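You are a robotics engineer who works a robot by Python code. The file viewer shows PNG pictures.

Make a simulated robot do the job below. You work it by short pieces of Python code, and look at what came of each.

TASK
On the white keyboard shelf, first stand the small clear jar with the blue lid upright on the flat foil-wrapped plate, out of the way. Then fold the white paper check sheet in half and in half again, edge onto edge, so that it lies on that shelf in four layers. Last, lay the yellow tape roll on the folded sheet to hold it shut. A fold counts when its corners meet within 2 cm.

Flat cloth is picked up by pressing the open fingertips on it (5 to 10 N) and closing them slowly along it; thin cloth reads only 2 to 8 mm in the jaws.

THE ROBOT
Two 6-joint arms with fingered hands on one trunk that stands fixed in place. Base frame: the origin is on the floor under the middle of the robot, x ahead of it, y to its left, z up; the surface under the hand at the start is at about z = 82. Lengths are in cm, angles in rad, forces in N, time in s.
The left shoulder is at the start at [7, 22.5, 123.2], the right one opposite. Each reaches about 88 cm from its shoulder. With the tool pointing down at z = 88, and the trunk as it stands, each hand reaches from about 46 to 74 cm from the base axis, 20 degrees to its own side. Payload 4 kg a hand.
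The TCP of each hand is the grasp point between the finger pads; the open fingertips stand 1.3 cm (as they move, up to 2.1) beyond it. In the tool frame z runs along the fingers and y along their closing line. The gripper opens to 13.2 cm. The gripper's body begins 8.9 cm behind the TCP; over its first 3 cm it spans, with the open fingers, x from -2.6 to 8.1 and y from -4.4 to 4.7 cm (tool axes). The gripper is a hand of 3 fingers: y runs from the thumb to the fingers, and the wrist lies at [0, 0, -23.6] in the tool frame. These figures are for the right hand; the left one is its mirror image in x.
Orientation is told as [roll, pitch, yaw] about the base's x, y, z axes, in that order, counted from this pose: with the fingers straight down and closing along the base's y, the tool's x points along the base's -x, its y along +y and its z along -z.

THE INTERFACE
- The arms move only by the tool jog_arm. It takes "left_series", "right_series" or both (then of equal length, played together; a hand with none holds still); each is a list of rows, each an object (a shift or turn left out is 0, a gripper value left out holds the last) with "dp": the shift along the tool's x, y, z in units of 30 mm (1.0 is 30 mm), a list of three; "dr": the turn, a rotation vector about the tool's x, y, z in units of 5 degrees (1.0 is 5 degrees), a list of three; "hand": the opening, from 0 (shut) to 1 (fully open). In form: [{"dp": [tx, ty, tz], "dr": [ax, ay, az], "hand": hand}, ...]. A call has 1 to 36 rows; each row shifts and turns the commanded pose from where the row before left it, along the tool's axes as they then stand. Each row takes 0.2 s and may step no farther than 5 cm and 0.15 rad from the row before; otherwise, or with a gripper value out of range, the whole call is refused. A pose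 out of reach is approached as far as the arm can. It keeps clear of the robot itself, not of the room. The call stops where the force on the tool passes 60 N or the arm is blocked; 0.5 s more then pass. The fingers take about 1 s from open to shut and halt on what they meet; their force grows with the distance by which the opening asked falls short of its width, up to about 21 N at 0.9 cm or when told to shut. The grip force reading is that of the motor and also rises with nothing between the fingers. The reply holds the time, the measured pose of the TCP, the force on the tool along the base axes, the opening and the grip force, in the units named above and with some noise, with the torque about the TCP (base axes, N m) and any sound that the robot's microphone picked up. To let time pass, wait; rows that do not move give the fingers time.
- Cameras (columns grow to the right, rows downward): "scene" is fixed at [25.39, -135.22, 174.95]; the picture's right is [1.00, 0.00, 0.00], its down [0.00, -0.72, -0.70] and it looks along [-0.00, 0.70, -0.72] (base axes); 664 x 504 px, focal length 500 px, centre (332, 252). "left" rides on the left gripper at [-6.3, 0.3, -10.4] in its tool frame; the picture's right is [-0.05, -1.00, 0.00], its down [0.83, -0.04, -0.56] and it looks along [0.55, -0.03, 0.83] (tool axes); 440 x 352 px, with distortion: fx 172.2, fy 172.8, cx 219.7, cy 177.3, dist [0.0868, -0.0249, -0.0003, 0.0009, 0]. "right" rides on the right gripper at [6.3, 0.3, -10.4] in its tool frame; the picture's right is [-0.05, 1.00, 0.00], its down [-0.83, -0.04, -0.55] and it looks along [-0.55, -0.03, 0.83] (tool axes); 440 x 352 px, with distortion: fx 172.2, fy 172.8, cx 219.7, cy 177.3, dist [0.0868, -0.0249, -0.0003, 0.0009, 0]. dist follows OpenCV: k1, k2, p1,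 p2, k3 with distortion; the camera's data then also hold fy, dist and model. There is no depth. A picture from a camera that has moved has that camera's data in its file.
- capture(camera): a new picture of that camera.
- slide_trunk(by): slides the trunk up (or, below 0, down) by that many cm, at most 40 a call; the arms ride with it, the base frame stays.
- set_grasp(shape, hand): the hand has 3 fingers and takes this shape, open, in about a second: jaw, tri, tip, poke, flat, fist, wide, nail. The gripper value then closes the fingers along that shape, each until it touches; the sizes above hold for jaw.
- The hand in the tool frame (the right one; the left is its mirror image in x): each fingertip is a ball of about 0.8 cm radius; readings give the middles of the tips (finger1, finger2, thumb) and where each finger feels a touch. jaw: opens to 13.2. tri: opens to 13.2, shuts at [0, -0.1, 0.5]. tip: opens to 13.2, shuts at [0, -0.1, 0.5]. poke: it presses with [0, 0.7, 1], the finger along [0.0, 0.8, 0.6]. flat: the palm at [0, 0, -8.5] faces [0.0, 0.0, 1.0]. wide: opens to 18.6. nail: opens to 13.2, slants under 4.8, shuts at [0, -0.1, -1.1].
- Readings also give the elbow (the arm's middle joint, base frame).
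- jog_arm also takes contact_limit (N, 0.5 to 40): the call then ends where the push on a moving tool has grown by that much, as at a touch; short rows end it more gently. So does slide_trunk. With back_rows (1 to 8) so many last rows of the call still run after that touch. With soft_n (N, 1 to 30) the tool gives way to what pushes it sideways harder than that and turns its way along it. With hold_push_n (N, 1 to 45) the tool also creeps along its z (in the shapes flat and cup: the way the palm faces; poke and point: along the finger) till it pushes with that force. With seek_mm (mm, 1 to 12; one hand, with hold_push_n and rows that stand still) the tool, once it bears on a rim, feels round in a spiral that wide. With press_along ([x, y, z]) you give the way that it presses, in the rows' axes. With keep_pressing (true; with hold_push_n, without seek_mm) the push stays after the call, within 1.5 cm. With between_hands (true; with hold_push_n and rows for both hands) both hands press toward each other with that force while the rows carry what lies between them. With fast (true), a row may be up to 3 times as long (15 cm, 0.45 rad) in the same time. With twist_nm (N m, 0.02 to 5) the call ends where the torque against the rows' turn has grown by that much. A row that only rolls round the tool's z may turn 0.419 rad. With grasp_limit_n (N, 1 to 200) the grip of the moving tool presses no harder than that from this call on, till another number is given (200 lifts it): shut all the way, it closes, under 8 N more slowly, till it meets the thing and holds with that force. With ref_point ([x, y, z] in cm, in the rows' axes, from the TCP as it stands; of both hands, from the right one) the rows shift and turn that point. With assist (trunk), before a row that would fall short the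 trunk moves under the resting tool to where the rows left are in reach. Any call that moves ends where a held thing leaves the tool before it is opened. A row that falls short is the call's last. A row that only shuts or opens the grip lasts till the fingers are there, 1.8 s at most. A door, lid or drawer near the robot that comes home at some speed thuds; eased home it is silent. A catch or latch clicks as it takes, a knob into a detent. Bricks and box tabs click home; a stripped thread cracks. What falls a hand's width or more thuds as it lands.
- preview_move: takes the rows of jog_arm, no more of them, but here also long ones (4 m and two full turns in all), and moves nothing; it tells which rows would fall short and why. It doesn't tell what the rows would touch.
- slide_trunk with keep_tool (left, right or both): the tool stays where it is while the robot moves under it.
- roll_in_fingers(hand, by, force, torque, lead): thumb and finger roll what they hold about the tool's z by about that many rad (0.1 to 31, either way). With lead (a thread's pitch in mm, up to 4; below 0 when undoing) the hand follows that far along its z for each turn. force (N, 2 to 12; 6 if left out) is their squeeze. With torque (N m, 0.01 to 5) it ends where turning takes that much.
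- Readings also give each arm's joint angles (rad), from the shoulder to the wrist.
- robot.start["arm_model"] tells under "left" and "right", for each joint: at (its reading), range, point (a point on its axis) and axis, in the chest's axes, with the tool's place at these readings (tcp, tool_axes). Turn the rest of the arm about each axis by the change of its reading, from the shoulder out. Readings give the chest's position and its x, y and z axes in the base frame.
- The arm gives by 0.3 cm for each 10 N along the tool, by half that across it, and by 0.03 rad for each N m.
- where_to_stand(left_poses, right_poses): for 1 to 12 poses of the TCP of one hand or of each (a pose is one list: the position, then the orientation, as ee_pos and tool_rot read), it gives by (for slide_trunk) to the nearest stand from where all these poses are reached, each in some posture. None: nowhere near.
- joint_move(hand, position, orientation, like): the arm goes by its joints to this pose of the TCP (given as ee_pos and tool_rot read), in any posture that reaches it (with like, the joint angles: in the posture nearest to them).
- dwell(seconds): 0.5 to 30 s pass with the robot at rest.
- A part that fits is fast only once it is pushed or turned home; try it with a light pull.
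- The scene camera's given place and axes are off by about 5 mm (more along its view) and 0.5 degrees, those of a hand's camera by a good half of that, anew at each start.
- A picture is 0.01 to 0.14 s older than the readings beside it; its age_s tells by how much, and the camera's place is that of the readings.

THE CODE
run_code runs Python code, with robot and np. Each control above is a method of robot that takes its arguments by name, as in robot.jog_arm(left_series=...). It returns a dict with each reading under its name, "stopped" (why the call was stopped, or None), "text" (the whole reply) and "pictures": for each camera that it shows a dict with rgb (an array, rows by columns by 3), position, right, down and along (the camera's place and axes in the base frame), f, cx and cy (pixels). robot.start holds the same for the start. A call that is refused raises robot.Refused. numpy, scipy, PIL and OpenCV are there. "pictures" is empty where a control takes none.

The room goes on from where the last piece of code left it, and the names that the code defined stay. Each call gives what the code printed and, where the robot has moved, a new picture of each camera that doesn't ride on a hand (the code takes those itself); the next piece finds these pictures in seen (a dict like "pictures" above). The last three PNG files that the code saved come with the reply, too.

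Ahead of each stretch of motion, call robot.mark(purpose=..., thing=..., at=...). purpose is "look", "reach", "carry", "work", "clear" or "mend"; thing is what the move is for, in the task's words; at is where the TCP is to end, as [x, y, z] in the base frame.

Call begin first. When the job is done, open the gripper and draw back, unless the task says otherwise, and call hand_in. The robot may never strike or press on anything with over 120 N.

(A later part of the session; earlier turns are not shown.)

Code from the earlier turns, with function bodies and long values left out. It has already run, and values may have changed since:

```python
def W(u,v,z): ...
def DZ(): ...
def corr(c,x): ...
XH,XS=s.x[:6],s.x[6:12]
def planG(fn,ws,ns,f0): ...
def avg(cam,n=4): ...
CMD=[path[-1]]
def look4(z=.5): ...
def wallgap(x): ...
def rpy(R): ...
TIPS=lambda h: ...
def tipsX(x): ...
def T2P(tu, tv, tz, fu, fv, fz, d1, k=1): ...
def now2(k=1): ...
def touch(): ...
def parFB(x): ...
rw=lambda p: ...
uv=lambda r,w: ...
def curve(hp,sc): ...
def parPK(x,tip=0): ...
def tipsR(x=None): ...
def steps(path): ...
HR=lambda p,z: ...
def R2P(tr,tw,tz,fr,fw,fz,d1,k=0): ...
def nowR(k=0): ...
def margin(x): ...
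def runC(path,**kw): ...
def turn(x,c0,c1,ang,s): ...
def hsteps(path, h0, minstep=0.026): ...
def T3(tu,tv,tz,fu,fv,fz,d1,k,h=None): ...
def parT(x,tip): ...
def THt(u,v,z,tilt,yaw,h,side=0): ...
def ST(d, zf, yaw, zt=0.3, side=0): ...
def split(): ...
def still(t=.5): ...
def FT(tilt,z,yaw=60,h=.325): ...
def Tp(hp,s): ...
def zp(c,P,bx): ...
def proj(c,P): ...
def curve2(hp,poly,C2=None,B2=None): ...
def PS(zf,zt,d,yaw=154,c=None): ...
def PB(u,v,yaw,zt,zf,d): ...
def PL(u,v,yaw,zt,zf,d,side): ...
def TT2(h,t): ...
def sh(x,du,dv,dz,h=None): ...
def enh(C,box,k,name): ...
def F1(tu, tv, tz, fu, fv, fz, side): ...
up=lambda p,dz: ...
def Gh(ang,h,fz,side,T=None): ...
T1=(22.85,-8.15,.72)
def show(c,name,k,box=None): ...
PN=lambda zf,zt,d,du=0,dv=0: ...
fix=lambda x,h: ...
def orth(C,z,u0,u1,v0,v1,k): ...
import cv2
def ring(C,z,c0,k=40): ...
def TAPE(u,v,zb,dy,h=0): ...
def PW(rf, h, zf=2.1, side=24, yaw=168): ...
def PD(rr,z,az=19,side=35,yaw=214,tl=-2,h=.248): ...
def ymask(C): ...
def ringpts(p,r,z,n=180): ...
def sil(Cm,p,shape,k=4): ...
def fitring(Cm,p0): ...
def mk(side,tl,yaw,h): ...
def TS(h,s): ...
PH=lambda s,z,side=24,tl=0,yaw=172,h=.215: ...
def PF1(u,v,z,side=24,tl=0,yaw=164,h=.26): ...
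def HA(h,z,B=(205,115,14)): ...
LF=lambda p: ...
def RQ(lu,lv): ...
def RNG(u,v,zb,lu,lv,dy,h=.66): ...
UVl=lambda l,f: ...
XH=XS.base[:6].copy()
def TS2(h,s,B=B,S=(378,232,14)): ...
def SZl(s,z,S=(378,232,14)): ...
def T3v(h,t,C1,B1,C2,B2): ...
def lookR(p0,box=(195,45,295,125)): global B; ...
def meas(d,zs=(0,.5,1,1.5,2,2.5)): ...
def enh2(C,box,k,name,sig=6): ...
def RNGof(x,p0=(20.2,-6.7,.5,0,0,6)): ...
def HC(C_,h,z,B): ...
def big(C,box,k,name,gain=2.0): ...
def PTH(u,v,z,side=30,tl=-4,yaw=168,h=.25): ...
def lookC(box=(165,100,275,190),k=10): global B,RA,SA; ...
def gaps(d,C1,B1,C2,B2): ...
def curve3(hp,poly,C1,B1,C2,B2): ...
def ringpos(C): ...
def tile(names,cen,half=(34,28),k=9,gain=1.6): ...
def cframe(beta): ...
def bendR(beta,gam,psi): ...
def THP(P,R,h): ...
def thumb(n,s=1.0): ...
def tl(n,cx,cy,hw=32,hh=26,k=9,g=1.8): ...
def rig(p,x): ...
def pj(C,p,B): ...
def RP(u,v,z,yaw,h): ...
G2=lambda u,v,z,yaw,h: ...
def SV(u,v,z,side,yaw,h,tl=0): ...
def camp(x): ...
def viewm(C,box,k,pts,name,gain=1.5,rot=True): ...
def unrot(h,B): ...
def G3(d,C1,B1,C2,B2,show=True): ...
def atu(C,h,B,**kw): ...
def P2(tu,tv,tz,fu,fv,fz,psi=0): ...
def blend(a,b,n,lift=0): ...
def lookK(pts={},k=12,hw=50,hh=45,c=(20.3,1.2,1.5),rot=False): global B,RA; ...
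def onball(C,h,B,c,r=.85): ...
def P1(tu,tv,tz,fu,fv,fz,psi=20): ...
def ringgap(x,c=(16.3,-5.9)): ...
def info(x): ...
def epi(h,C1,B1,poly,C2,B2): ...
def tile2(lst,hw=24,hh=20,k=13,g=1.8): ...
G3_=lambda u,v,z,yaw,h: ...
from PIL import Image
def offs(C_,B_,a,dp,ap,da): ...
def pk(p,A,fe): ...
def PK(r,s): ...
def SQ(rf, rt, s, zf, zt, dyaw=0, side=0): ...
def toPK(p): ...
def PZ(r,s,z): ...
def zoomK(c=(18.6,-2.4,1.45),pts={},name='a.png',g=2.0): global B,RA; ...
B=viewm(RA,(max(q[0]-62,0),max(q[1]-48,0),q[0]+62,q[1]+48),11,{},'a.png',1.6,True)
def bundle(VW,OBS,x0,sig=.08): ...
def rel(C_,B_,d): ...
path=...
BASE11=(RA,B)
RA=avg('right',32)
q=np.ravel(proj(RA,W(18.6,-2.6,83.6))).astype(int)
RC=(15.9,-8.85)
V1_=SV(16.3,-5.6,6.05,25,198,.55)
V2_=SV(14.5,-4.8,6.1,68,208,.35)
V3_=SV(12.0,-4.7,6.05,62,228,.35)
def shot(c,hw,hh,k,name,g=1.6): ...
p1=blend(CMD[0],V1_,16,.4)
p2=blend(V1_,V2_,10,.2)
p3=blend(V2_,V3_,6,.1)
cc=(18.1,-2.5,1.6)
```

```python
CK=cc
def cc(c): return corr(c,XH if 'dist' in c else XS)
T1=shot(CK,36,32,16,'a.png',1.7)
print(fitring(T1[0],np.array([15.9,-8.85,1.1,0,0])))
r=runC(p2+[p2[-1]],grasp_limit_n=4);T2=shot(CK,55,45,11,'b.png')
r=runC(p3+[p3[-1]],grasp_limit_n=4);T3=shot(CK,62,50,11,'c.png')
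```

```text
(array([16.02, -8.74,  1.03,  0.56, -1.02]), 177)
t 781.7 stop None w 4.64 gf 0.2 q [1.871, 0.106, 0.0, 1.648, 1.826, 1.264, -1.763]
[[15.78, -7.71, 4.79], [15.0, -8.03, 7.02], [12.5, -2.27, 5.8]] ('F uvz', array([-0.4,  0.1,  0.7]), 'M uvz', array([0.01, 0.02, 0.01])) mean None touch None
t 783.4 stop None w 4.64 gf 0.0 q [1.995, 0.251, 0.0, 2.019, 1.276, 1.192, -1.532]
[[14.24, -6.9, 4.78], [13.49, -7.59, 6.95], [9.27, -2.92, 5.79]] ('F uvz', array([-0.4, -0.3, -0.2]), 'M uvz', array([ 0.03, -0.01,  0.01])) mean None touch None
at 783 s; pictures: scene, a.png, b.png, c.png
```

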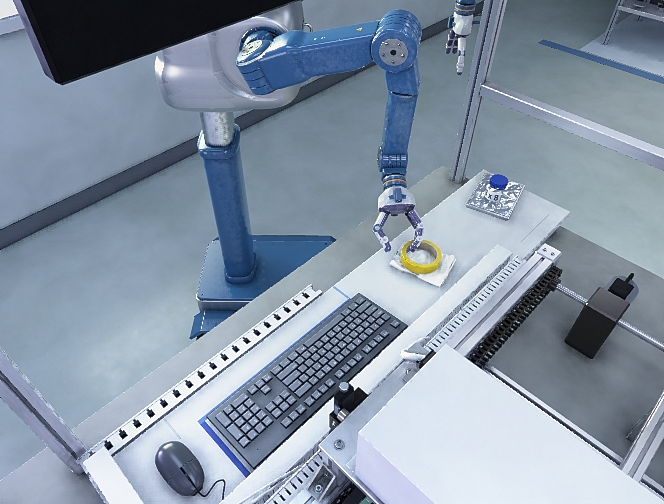

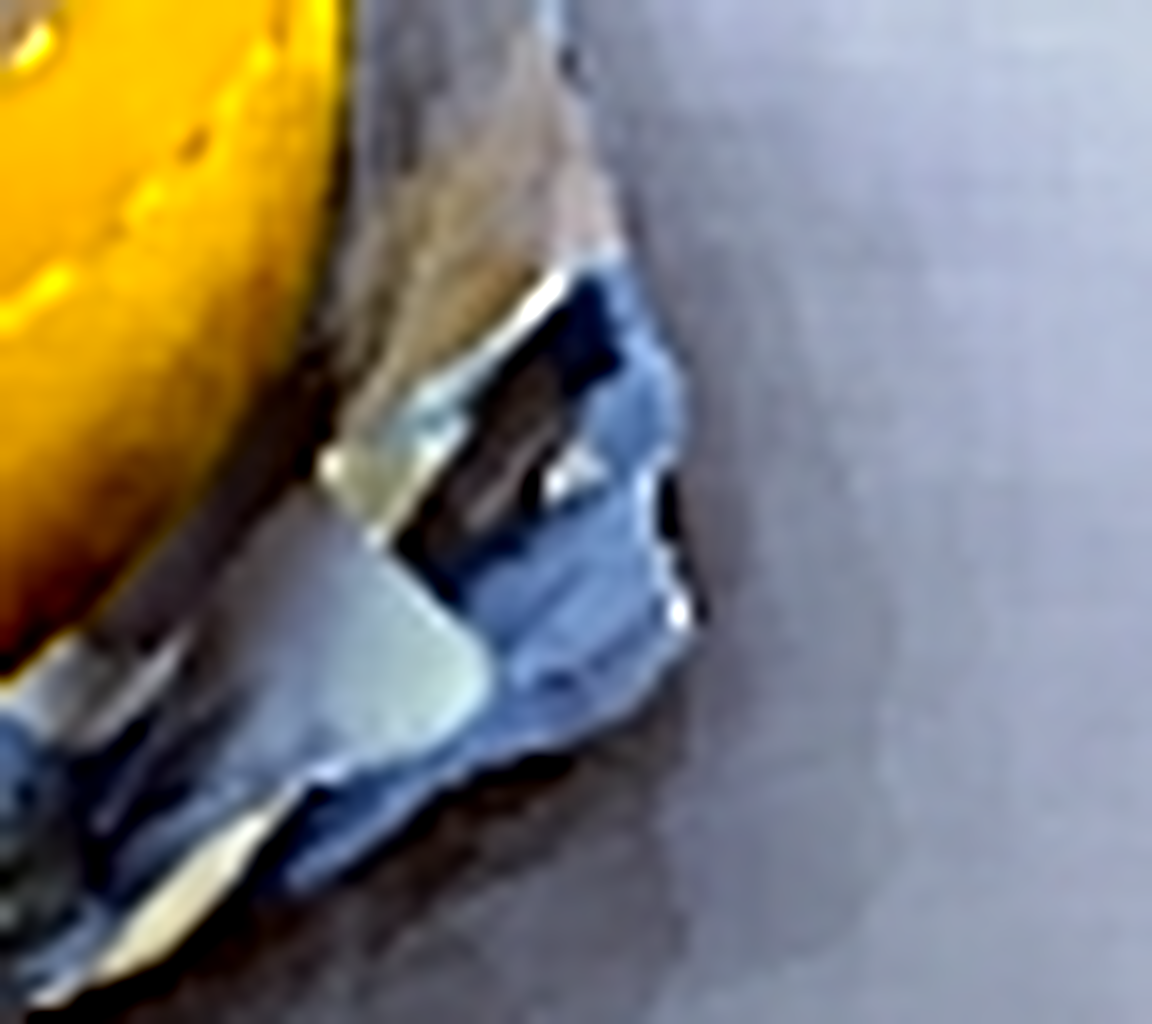

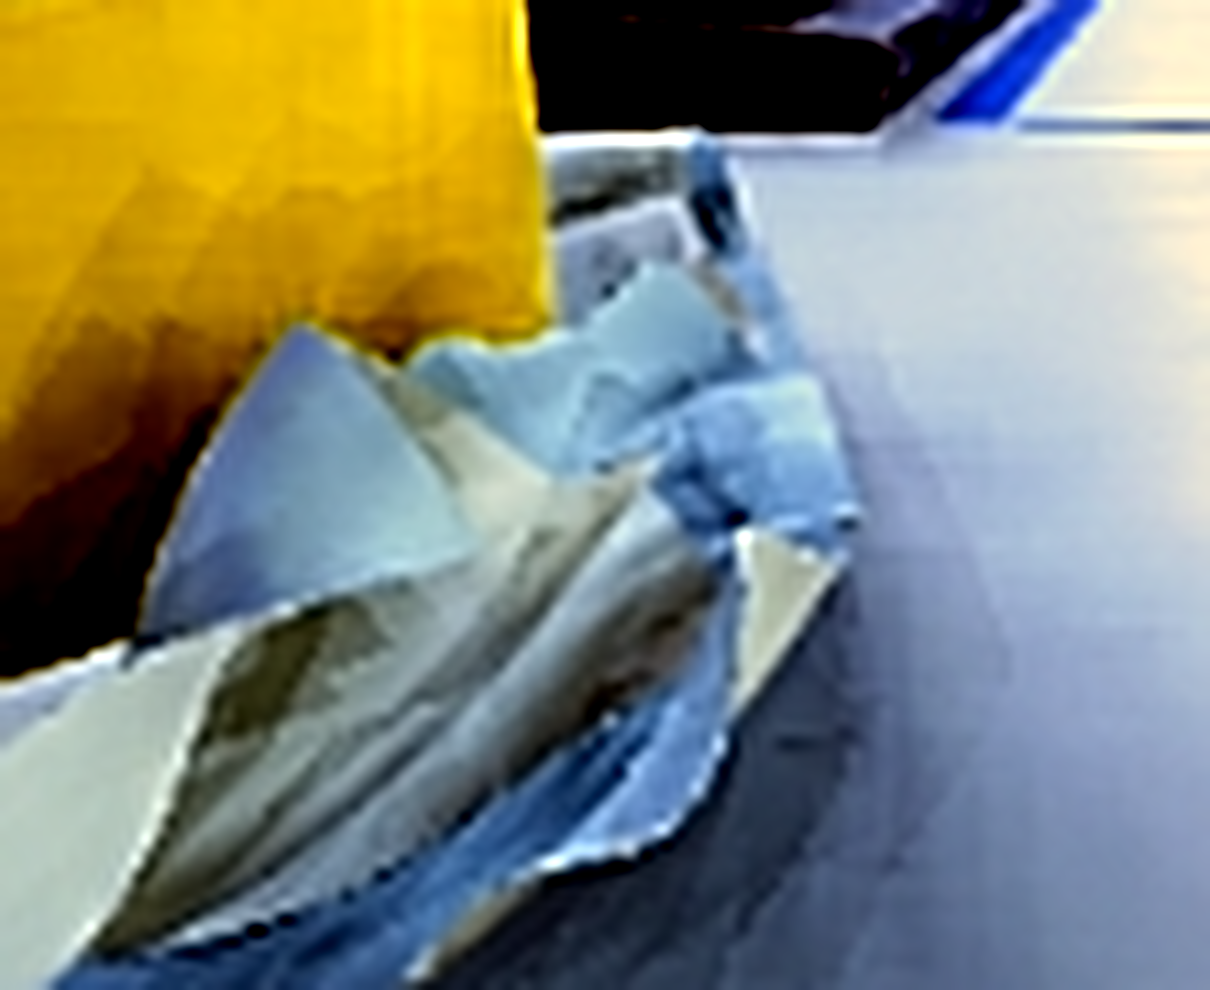

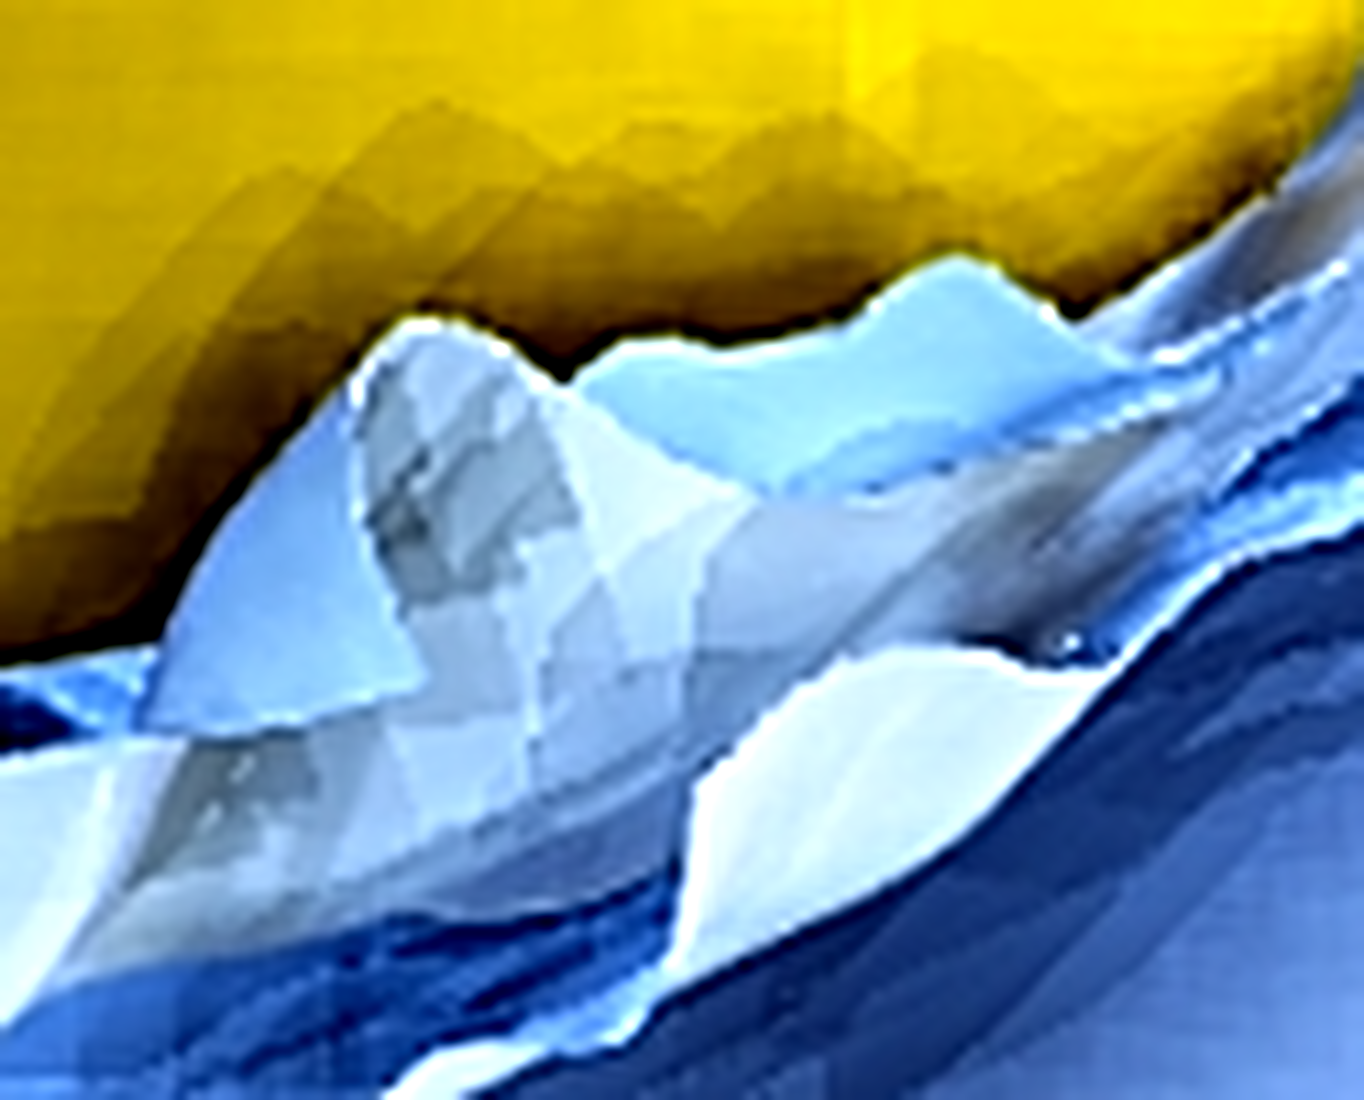

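```python
VW={'top':T1,'low':T2,'front':T3,'far':BASE11}
OBS={'A':{'top':(690,620),'front':(697,790),'far':(568,400)},
'Ap':{'top':(610,472),'low':(728,600)},
'Dp':{'top':(497,680),'low':(480,543),'front':(428,685),'far':(685,590)},
'Da':{'top':(620,245),'low':(665,262),'front':(958,255),'far':(240,378)},
'D':{'low':(440,340),'front':(635,340)}}
X0={'A':(18.4,-1.9,1.3),'Ap':(17.3,-2.3,1.0),'Dp':(18.9,-2.8,1.6),'Da':(17.0,-2.6,2.2),'D':(18.0,-3.3,2.0)}
PP=bundle(VW,OBS,X0)
for (C_,B_),f,(hw,hh) in ((T1,'a.png',(36,32)),(T2,'b.png',(55,45)),(T3,'c.png',(62,50))):
    viewm(C_,(B_[0],B_[1],B_[0]+B_[3][0]//B_[2],B_[1]+B_[3][1]//B_[2]),B_[2],PP,f,1.5,True)
```

```text
cost 10.9 [[0.06, 0.04, -0.03], [-0.03, -0.01, 0.07], [-0.03, -0.02, -0.05], [0.0, -0.02, 0.01]]
A [18.3  -1.94  1.29]
Ap [17.27 -2.27  0.89]
Dp [18.76 -2.73  1.47]
Da [17.05 -2.44  2.1 ]
D [17.92 -3.17  1.94]
A Ap 3D 1.15 2D 1.08
A Dp 3D 0.93 2D 0.92
A Da 3D 1.57 2D 1.35
A D 3D 1.44 2D 1.29
Ap Dp 3D 1.67 2D 1.56
Ap Da 3D 1.24 2D 0.28
Ap D 3D 1.53 2D 1.12
Dp Da 3D 1.85 2D 1.74
Dp D 3D 1.06 2D 0.95
Da D 3D 1.15 2D 1.14
at 783 s; pictures: a.png, b.png, c.png
```

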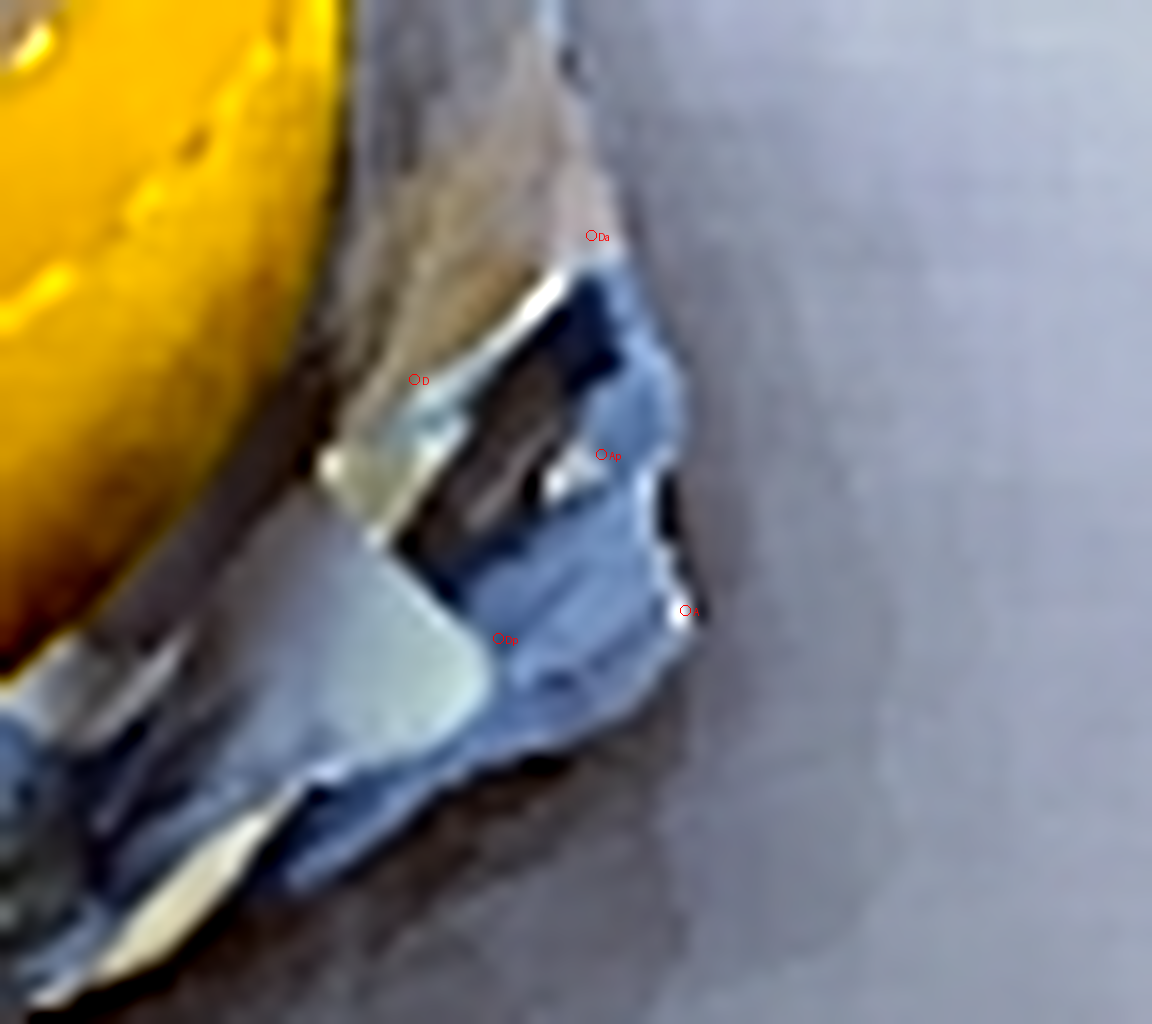

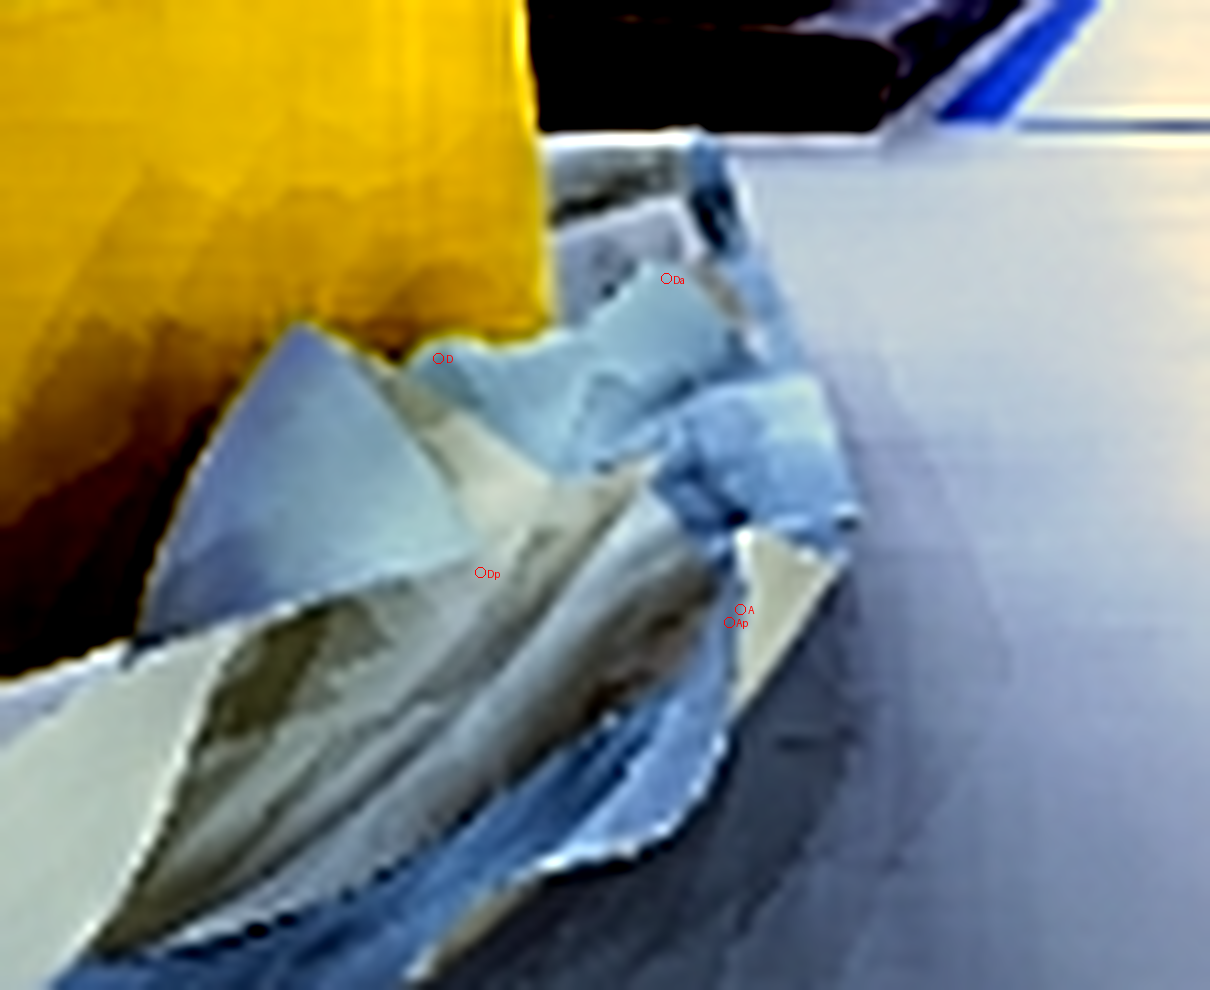

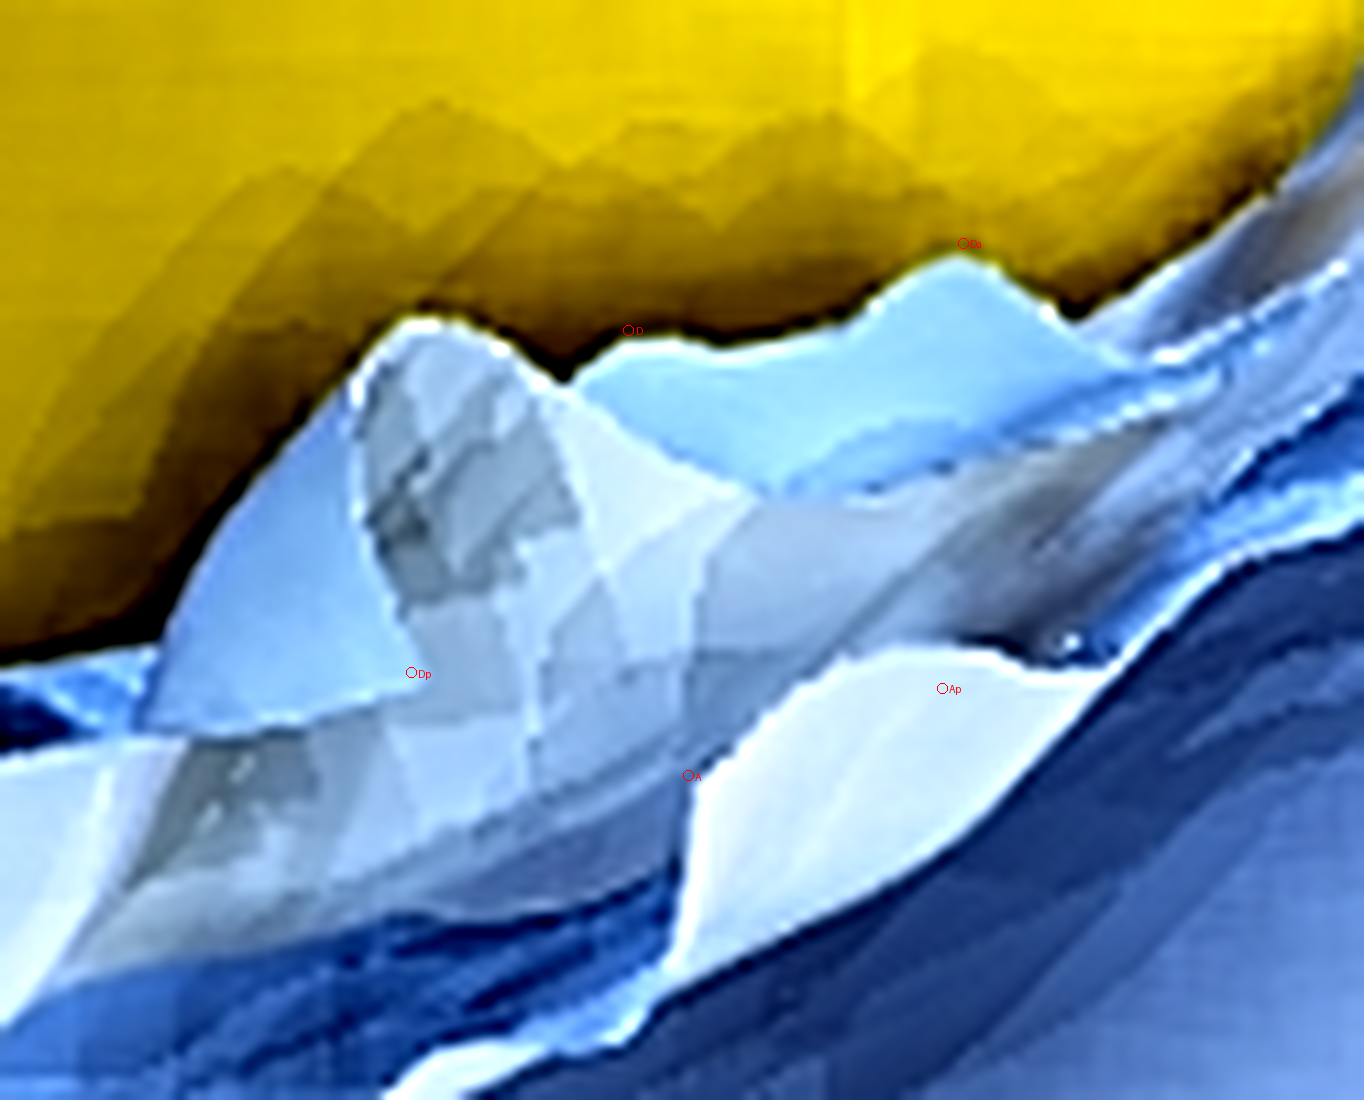

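```python
r=robot.dwell(seconds=8)
T4=shot(CK,62,50,11,'a.png')
g0=T3[0]['m'].mean(2).astype(np.float32);g1=T4[0]['m'].mean(2).astype(np.float32)
g1=(g1-g1.mean())/g1.std()*g0.std()+g0.mean()
pts=np.array([np.array(unrot(h,T3[1]))/11+T3[1][:2] for h in ((697,790),(428,685),(958,255),(430,320))],np.float32)
p1_,st,er=cv2.calcOpticalFlowPyrLK(g0.clip(0,255).astype(np.uint8),g1.clip(0,255).astype(np.uint8),pts.reshape(-1,1,2),None,winSize=(13,13),maxLevel=1)
print('shift px',(p1_.reshape(-1,2)-pts).round(2).tolist())
C_=T1[0];q=np.ravel(proj(C_,W(22.2,-14.5,83.3))).astype(int)
BM1=viewm(C_,(q[0]-35,q[1]-28,q[0]+35,q[1]+28),16,{},'b.png',1.8,True)
S=avg('scene',24);BS=big(S,(421+15,256-15,421+50,256+15),28,'c.png',1.6)
```

```text
shift px [[-0.4099999964237213, 0.3799999952316284], [-0.5, 0.5799999833106995], [-0.6499999761581421, 0.25999999046325684], [-0.6399999856948853, 0.14000000059604645]]
at 791 s; pictures: scene, a.png, b.png, c.png
```

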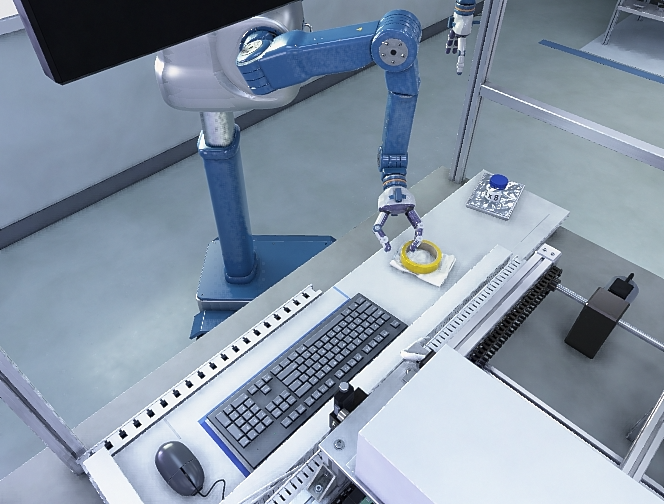

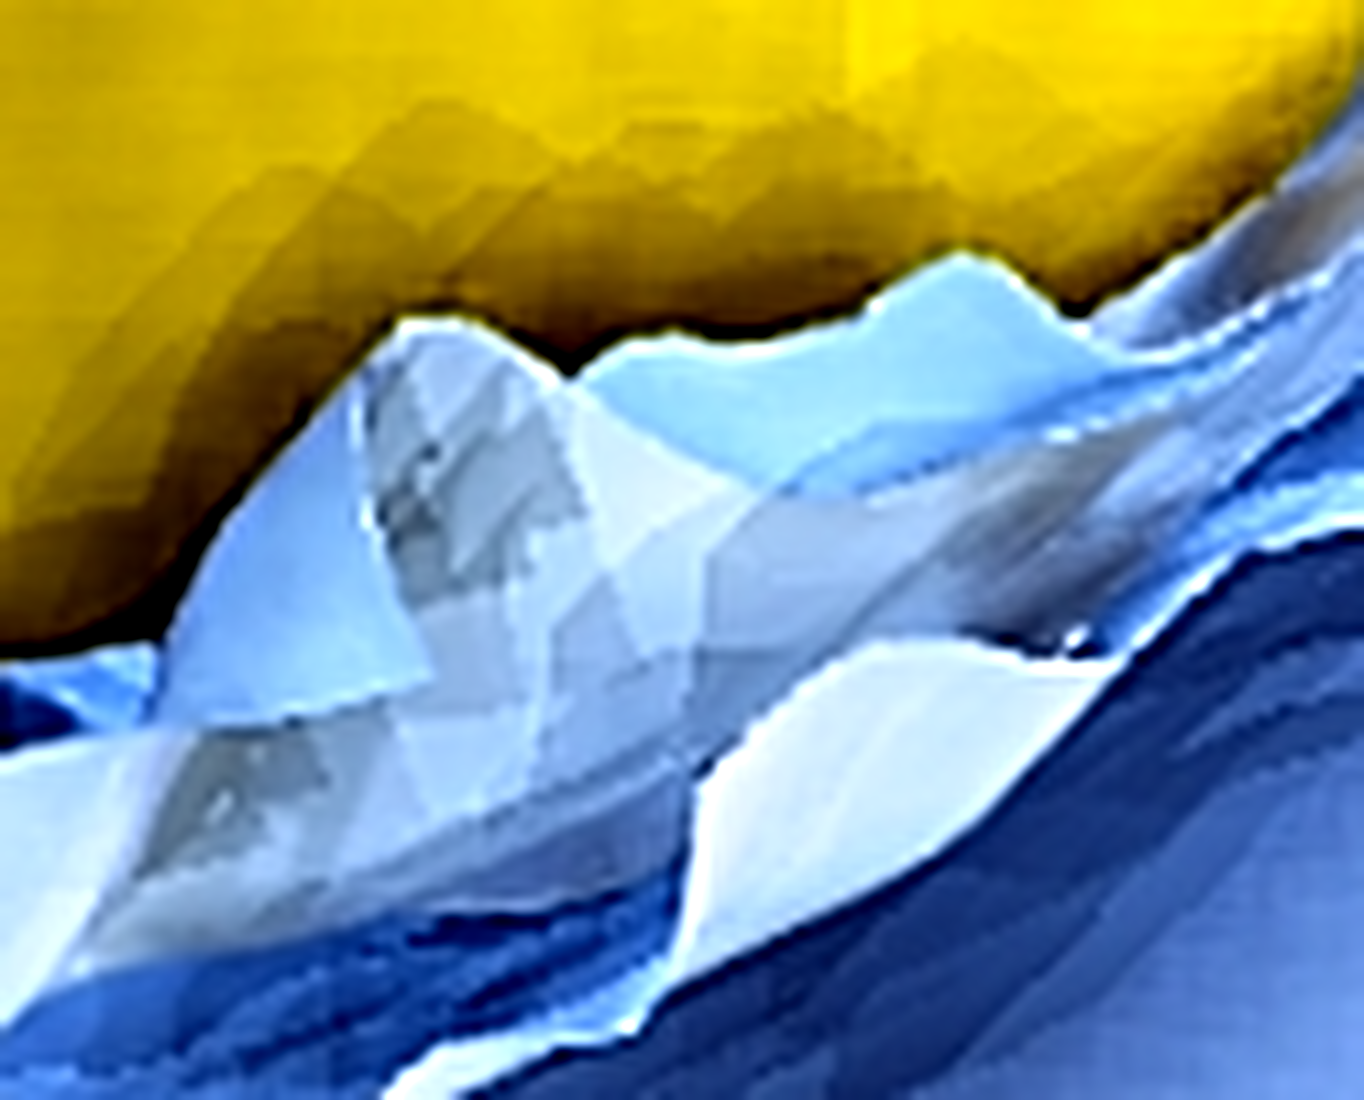

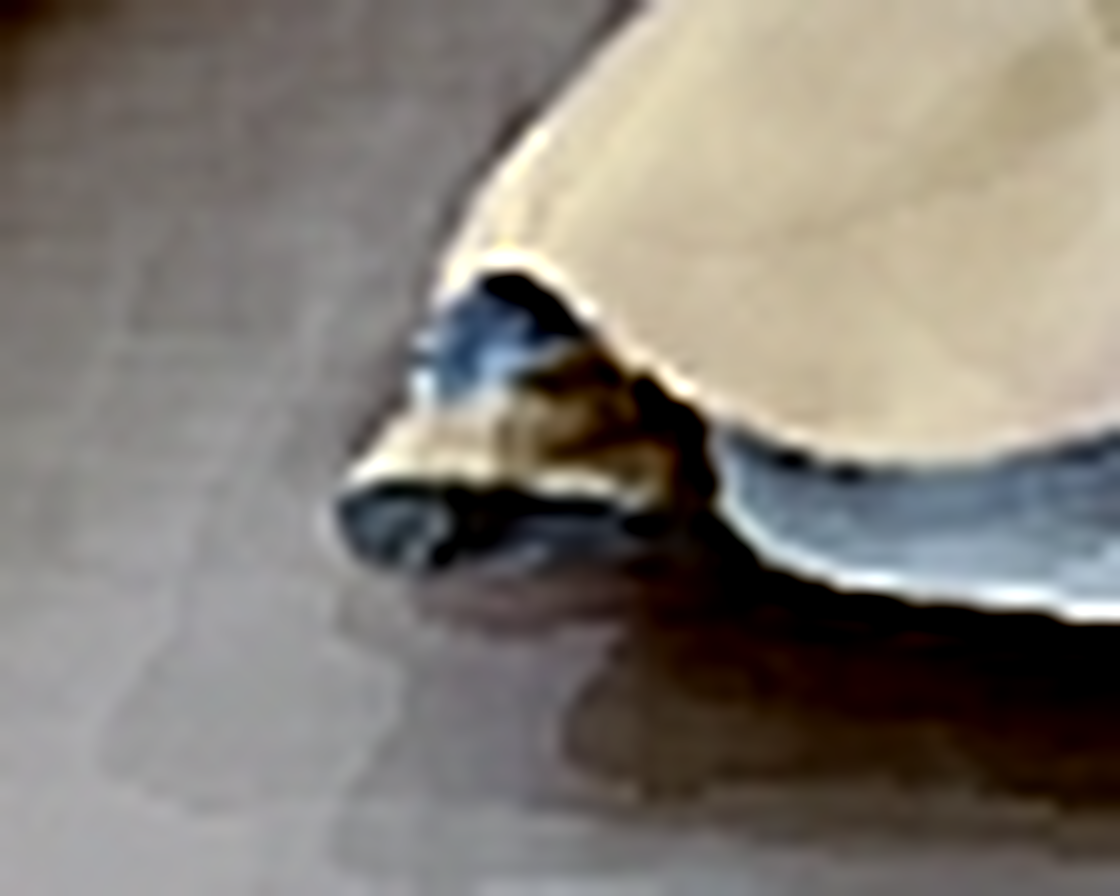

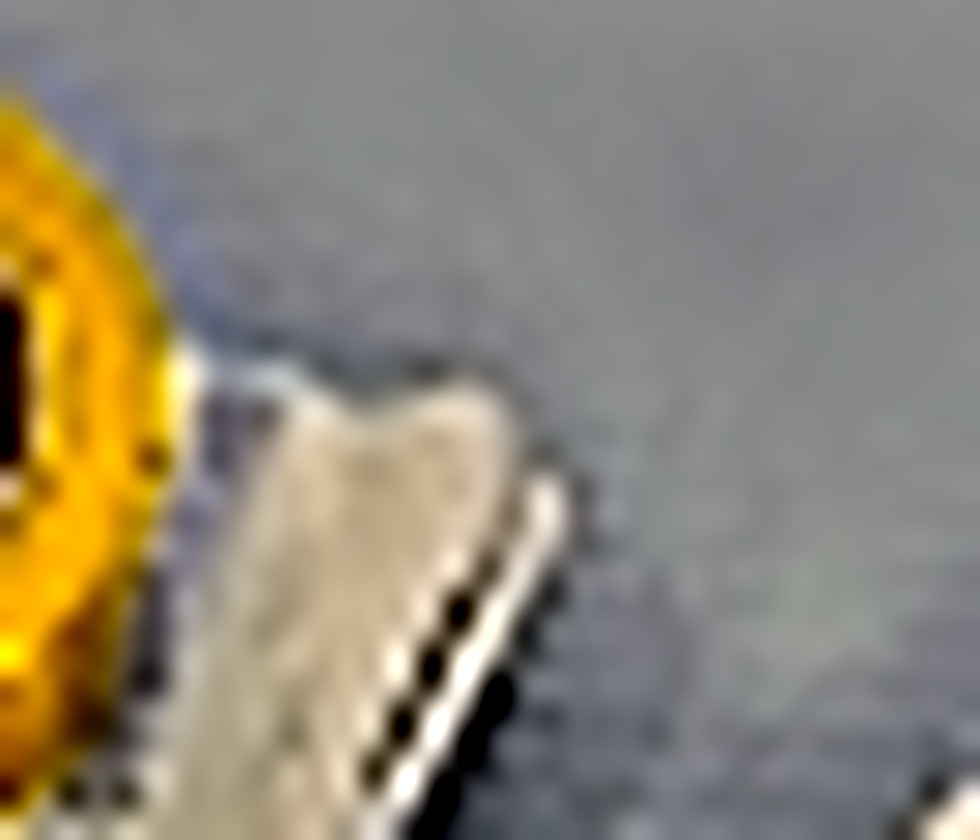

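```python
def SVh(u,v,z,side,yaw,h): return SV(u,v,z,side,yaw,h)
path=planG(SVh,[(12.3,-3.6,8.8,56,225,.5),(14.5,2.0,15.0,36,212,1.0)],[4,8],(12.0,-4.7,6.05,62,228,.35))
print([margin(x)[0] for x in path],steps(path),[ringgap(x,RC) for x in path],min(wallgap(x) for x in path))
assert min(ringgap(x,RC) for x in path)>.4
robot.mark(purpose='clear',thing='yellow tape roll on the folded sheet',at=path[-1][0].round(1).tolist())
r=runC(path+[path[-1]],grasp_limit_n=4)
RA=avg('right',8)
Image.fromarray(RA['m'].clip(0,255).astype(np.uint8)).rotate(180).resize((1320,1056),Image.LANCZOS).save('a.png')
S=avg('scene',12)
Image.fromarray(S['m'][150:310,360:590].clip(0,255).astype(np.uint8)).resize((1380,960),Image.LANCZOS).save('b.png')
s0=robot.start['pictures']['scene']['rgb']
Image.fromarray(np.hstack([s0,S['m'].clip(0,255).astype(np.uint8)])).save('c.png')
```

```text
Traceback (most recent call last):
  File "code615", line 3, in <module>
    print([margin(x)[0] for x in path],steps(path),[ringgap(x,RC) for x in path],min(wallgap(x) for x in path))
           ~~~~~~^^^
  File "code231", line 2, in margin
    o=AIK(x[0],x[1],1,DZ());return round(float(o[1]),2),round(float(o[0][3]),2)
                      ~~^^
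  File "code9", line 10, in DZ
    def DZ(): return LAST['chest position'][2]-st['chest position'][2]
                                               ~~^^^^^^^^^^^^^^^^^^
IndexError: only integers, slices (`:`), ellipsis (`...`), numpy.newaxis (`None`) and integer or boolean arrays are valid indices
at 791 s; pictures: none, as the robot has not moved
```

```python
st=robot.start
print(DZ(),margin(CMD[0]))
print([margin(x)[0] for x in path],steps(path),[ringgap(x,RC) for x in path],min(wallgap(x) for x in path))
assert min(ringgap(x,RC) for x in path)>.4
robot.mark(purpose='clear',thing='yellow tape roll on the folded sheet',at=path[-1][0].round(1).tolist())
r=runC(path+[path[-1]],grasp_limit_n=4)
RA=avg('right',8)
Image.fromarray(RA['m'].clip(0,255).astype(np.uint8)).rotate(180).resize((1320,1056),Image.LANCZOS).save('a.png')
S=avg('scene',12)
Image.fromarray(S['m'][150:310,360:590].clip(0,255).astype(np.uint8)).resize((1380,960),Image.LANCZOS).save('b.png')
s0=robot.start['pictures']['scene']['rgb']
Image.fromarray(np.hstack([s0,S['m'].clip(0,255).astype(np.uint8)])).save('c.png')
```

```text
-1.5699999999999932 (0.49, 1.28)
[0.47, 0.45, 0.43, 0.41, 0.39, 0.38, 0.36, 0.35, 0.33, 0.32, 0.31, 0.3] 0.066 [1.07, 1.76, 2.45, 3.18, 3.91, 4.67, 5.43, 6.22, 7.02, 7.84, 8.68, 9.58] 9
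t 795.2 stop None w 13.2 gf 0.1 q [2.56, 0.408, 0.0, 2.229, 1.733, 0.983, -1.892]
[[18.83, -3.95, 13.7], [17.17, -4.95, 15.11], [10.1, 8.35, 14.38]] ('F uvz', array([ 0.2, -0.1,  0.1]), 'M uvz', array([ 0.02, -0.02, -0.04])) mean None touch None
at 795 s; pictures: scene, a.png, b.png, c.png
```

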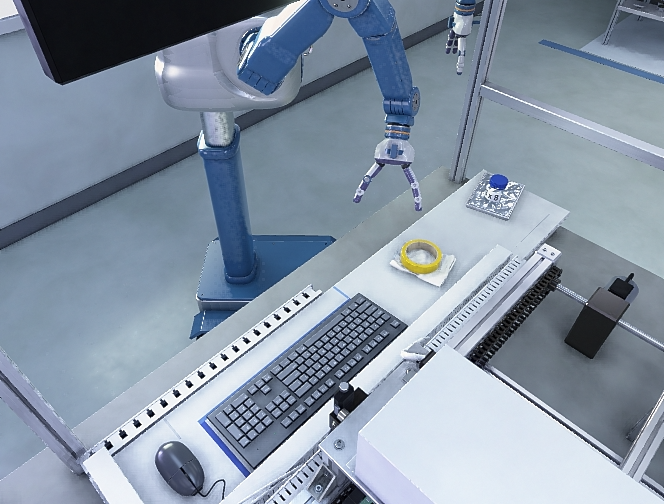

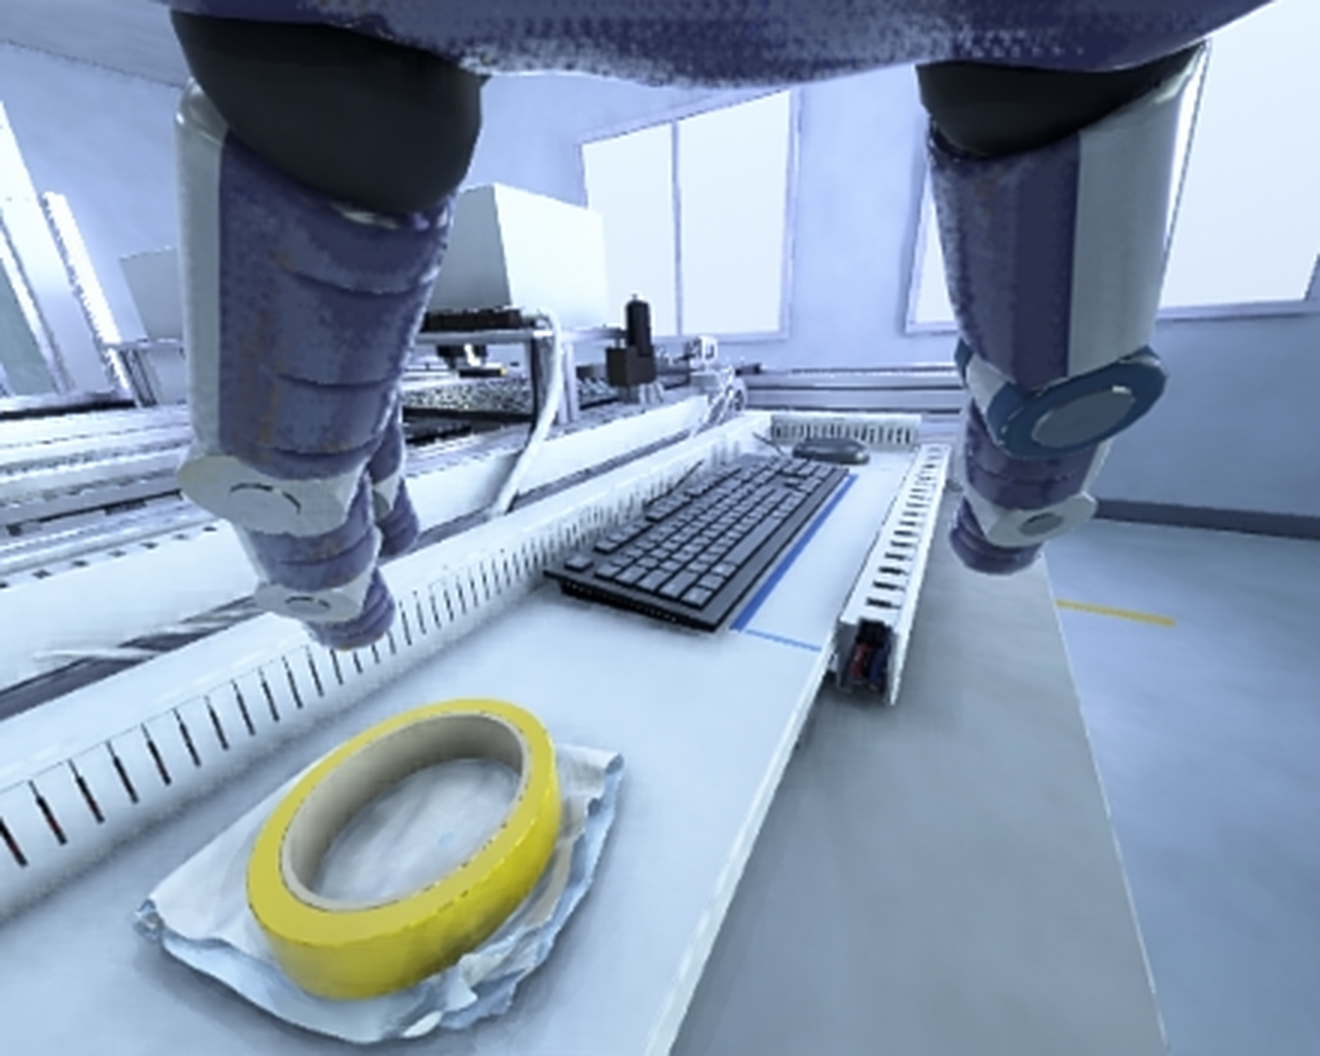

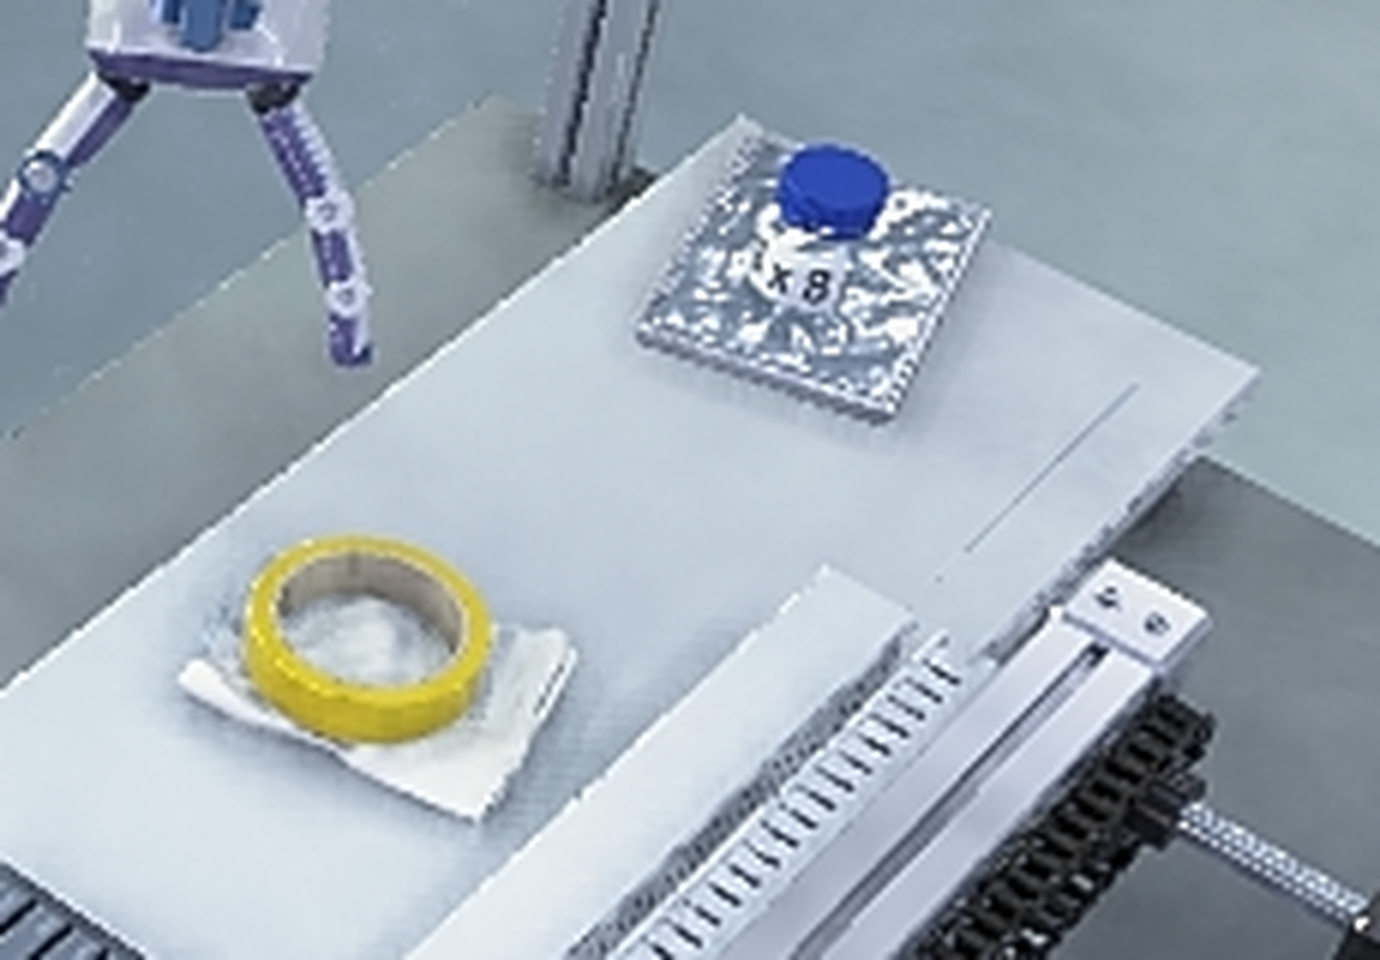

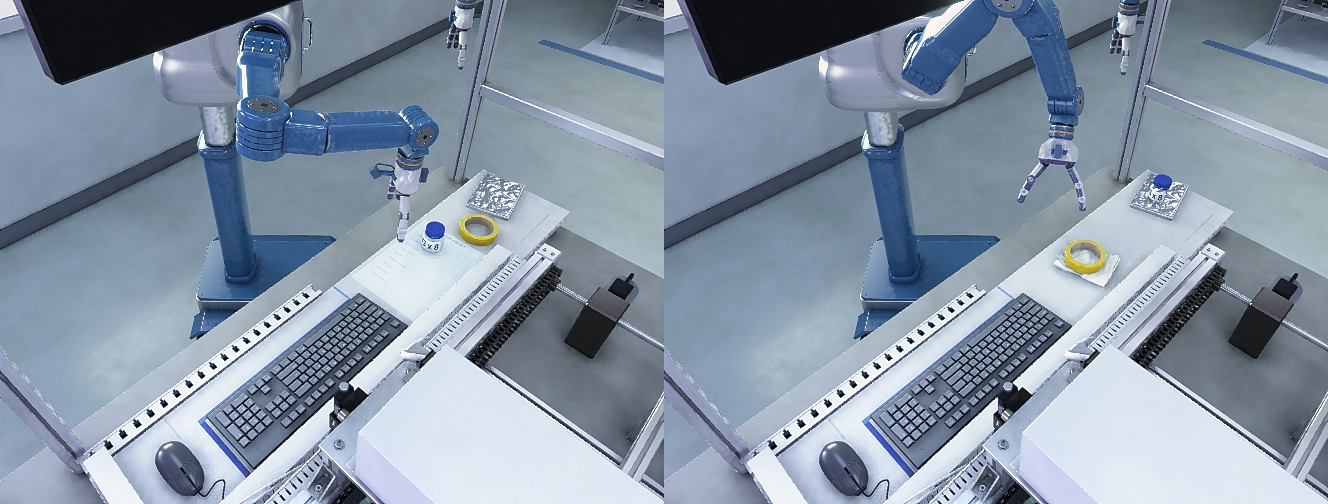

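Request:
hand_in()

```text
Handed in.
```

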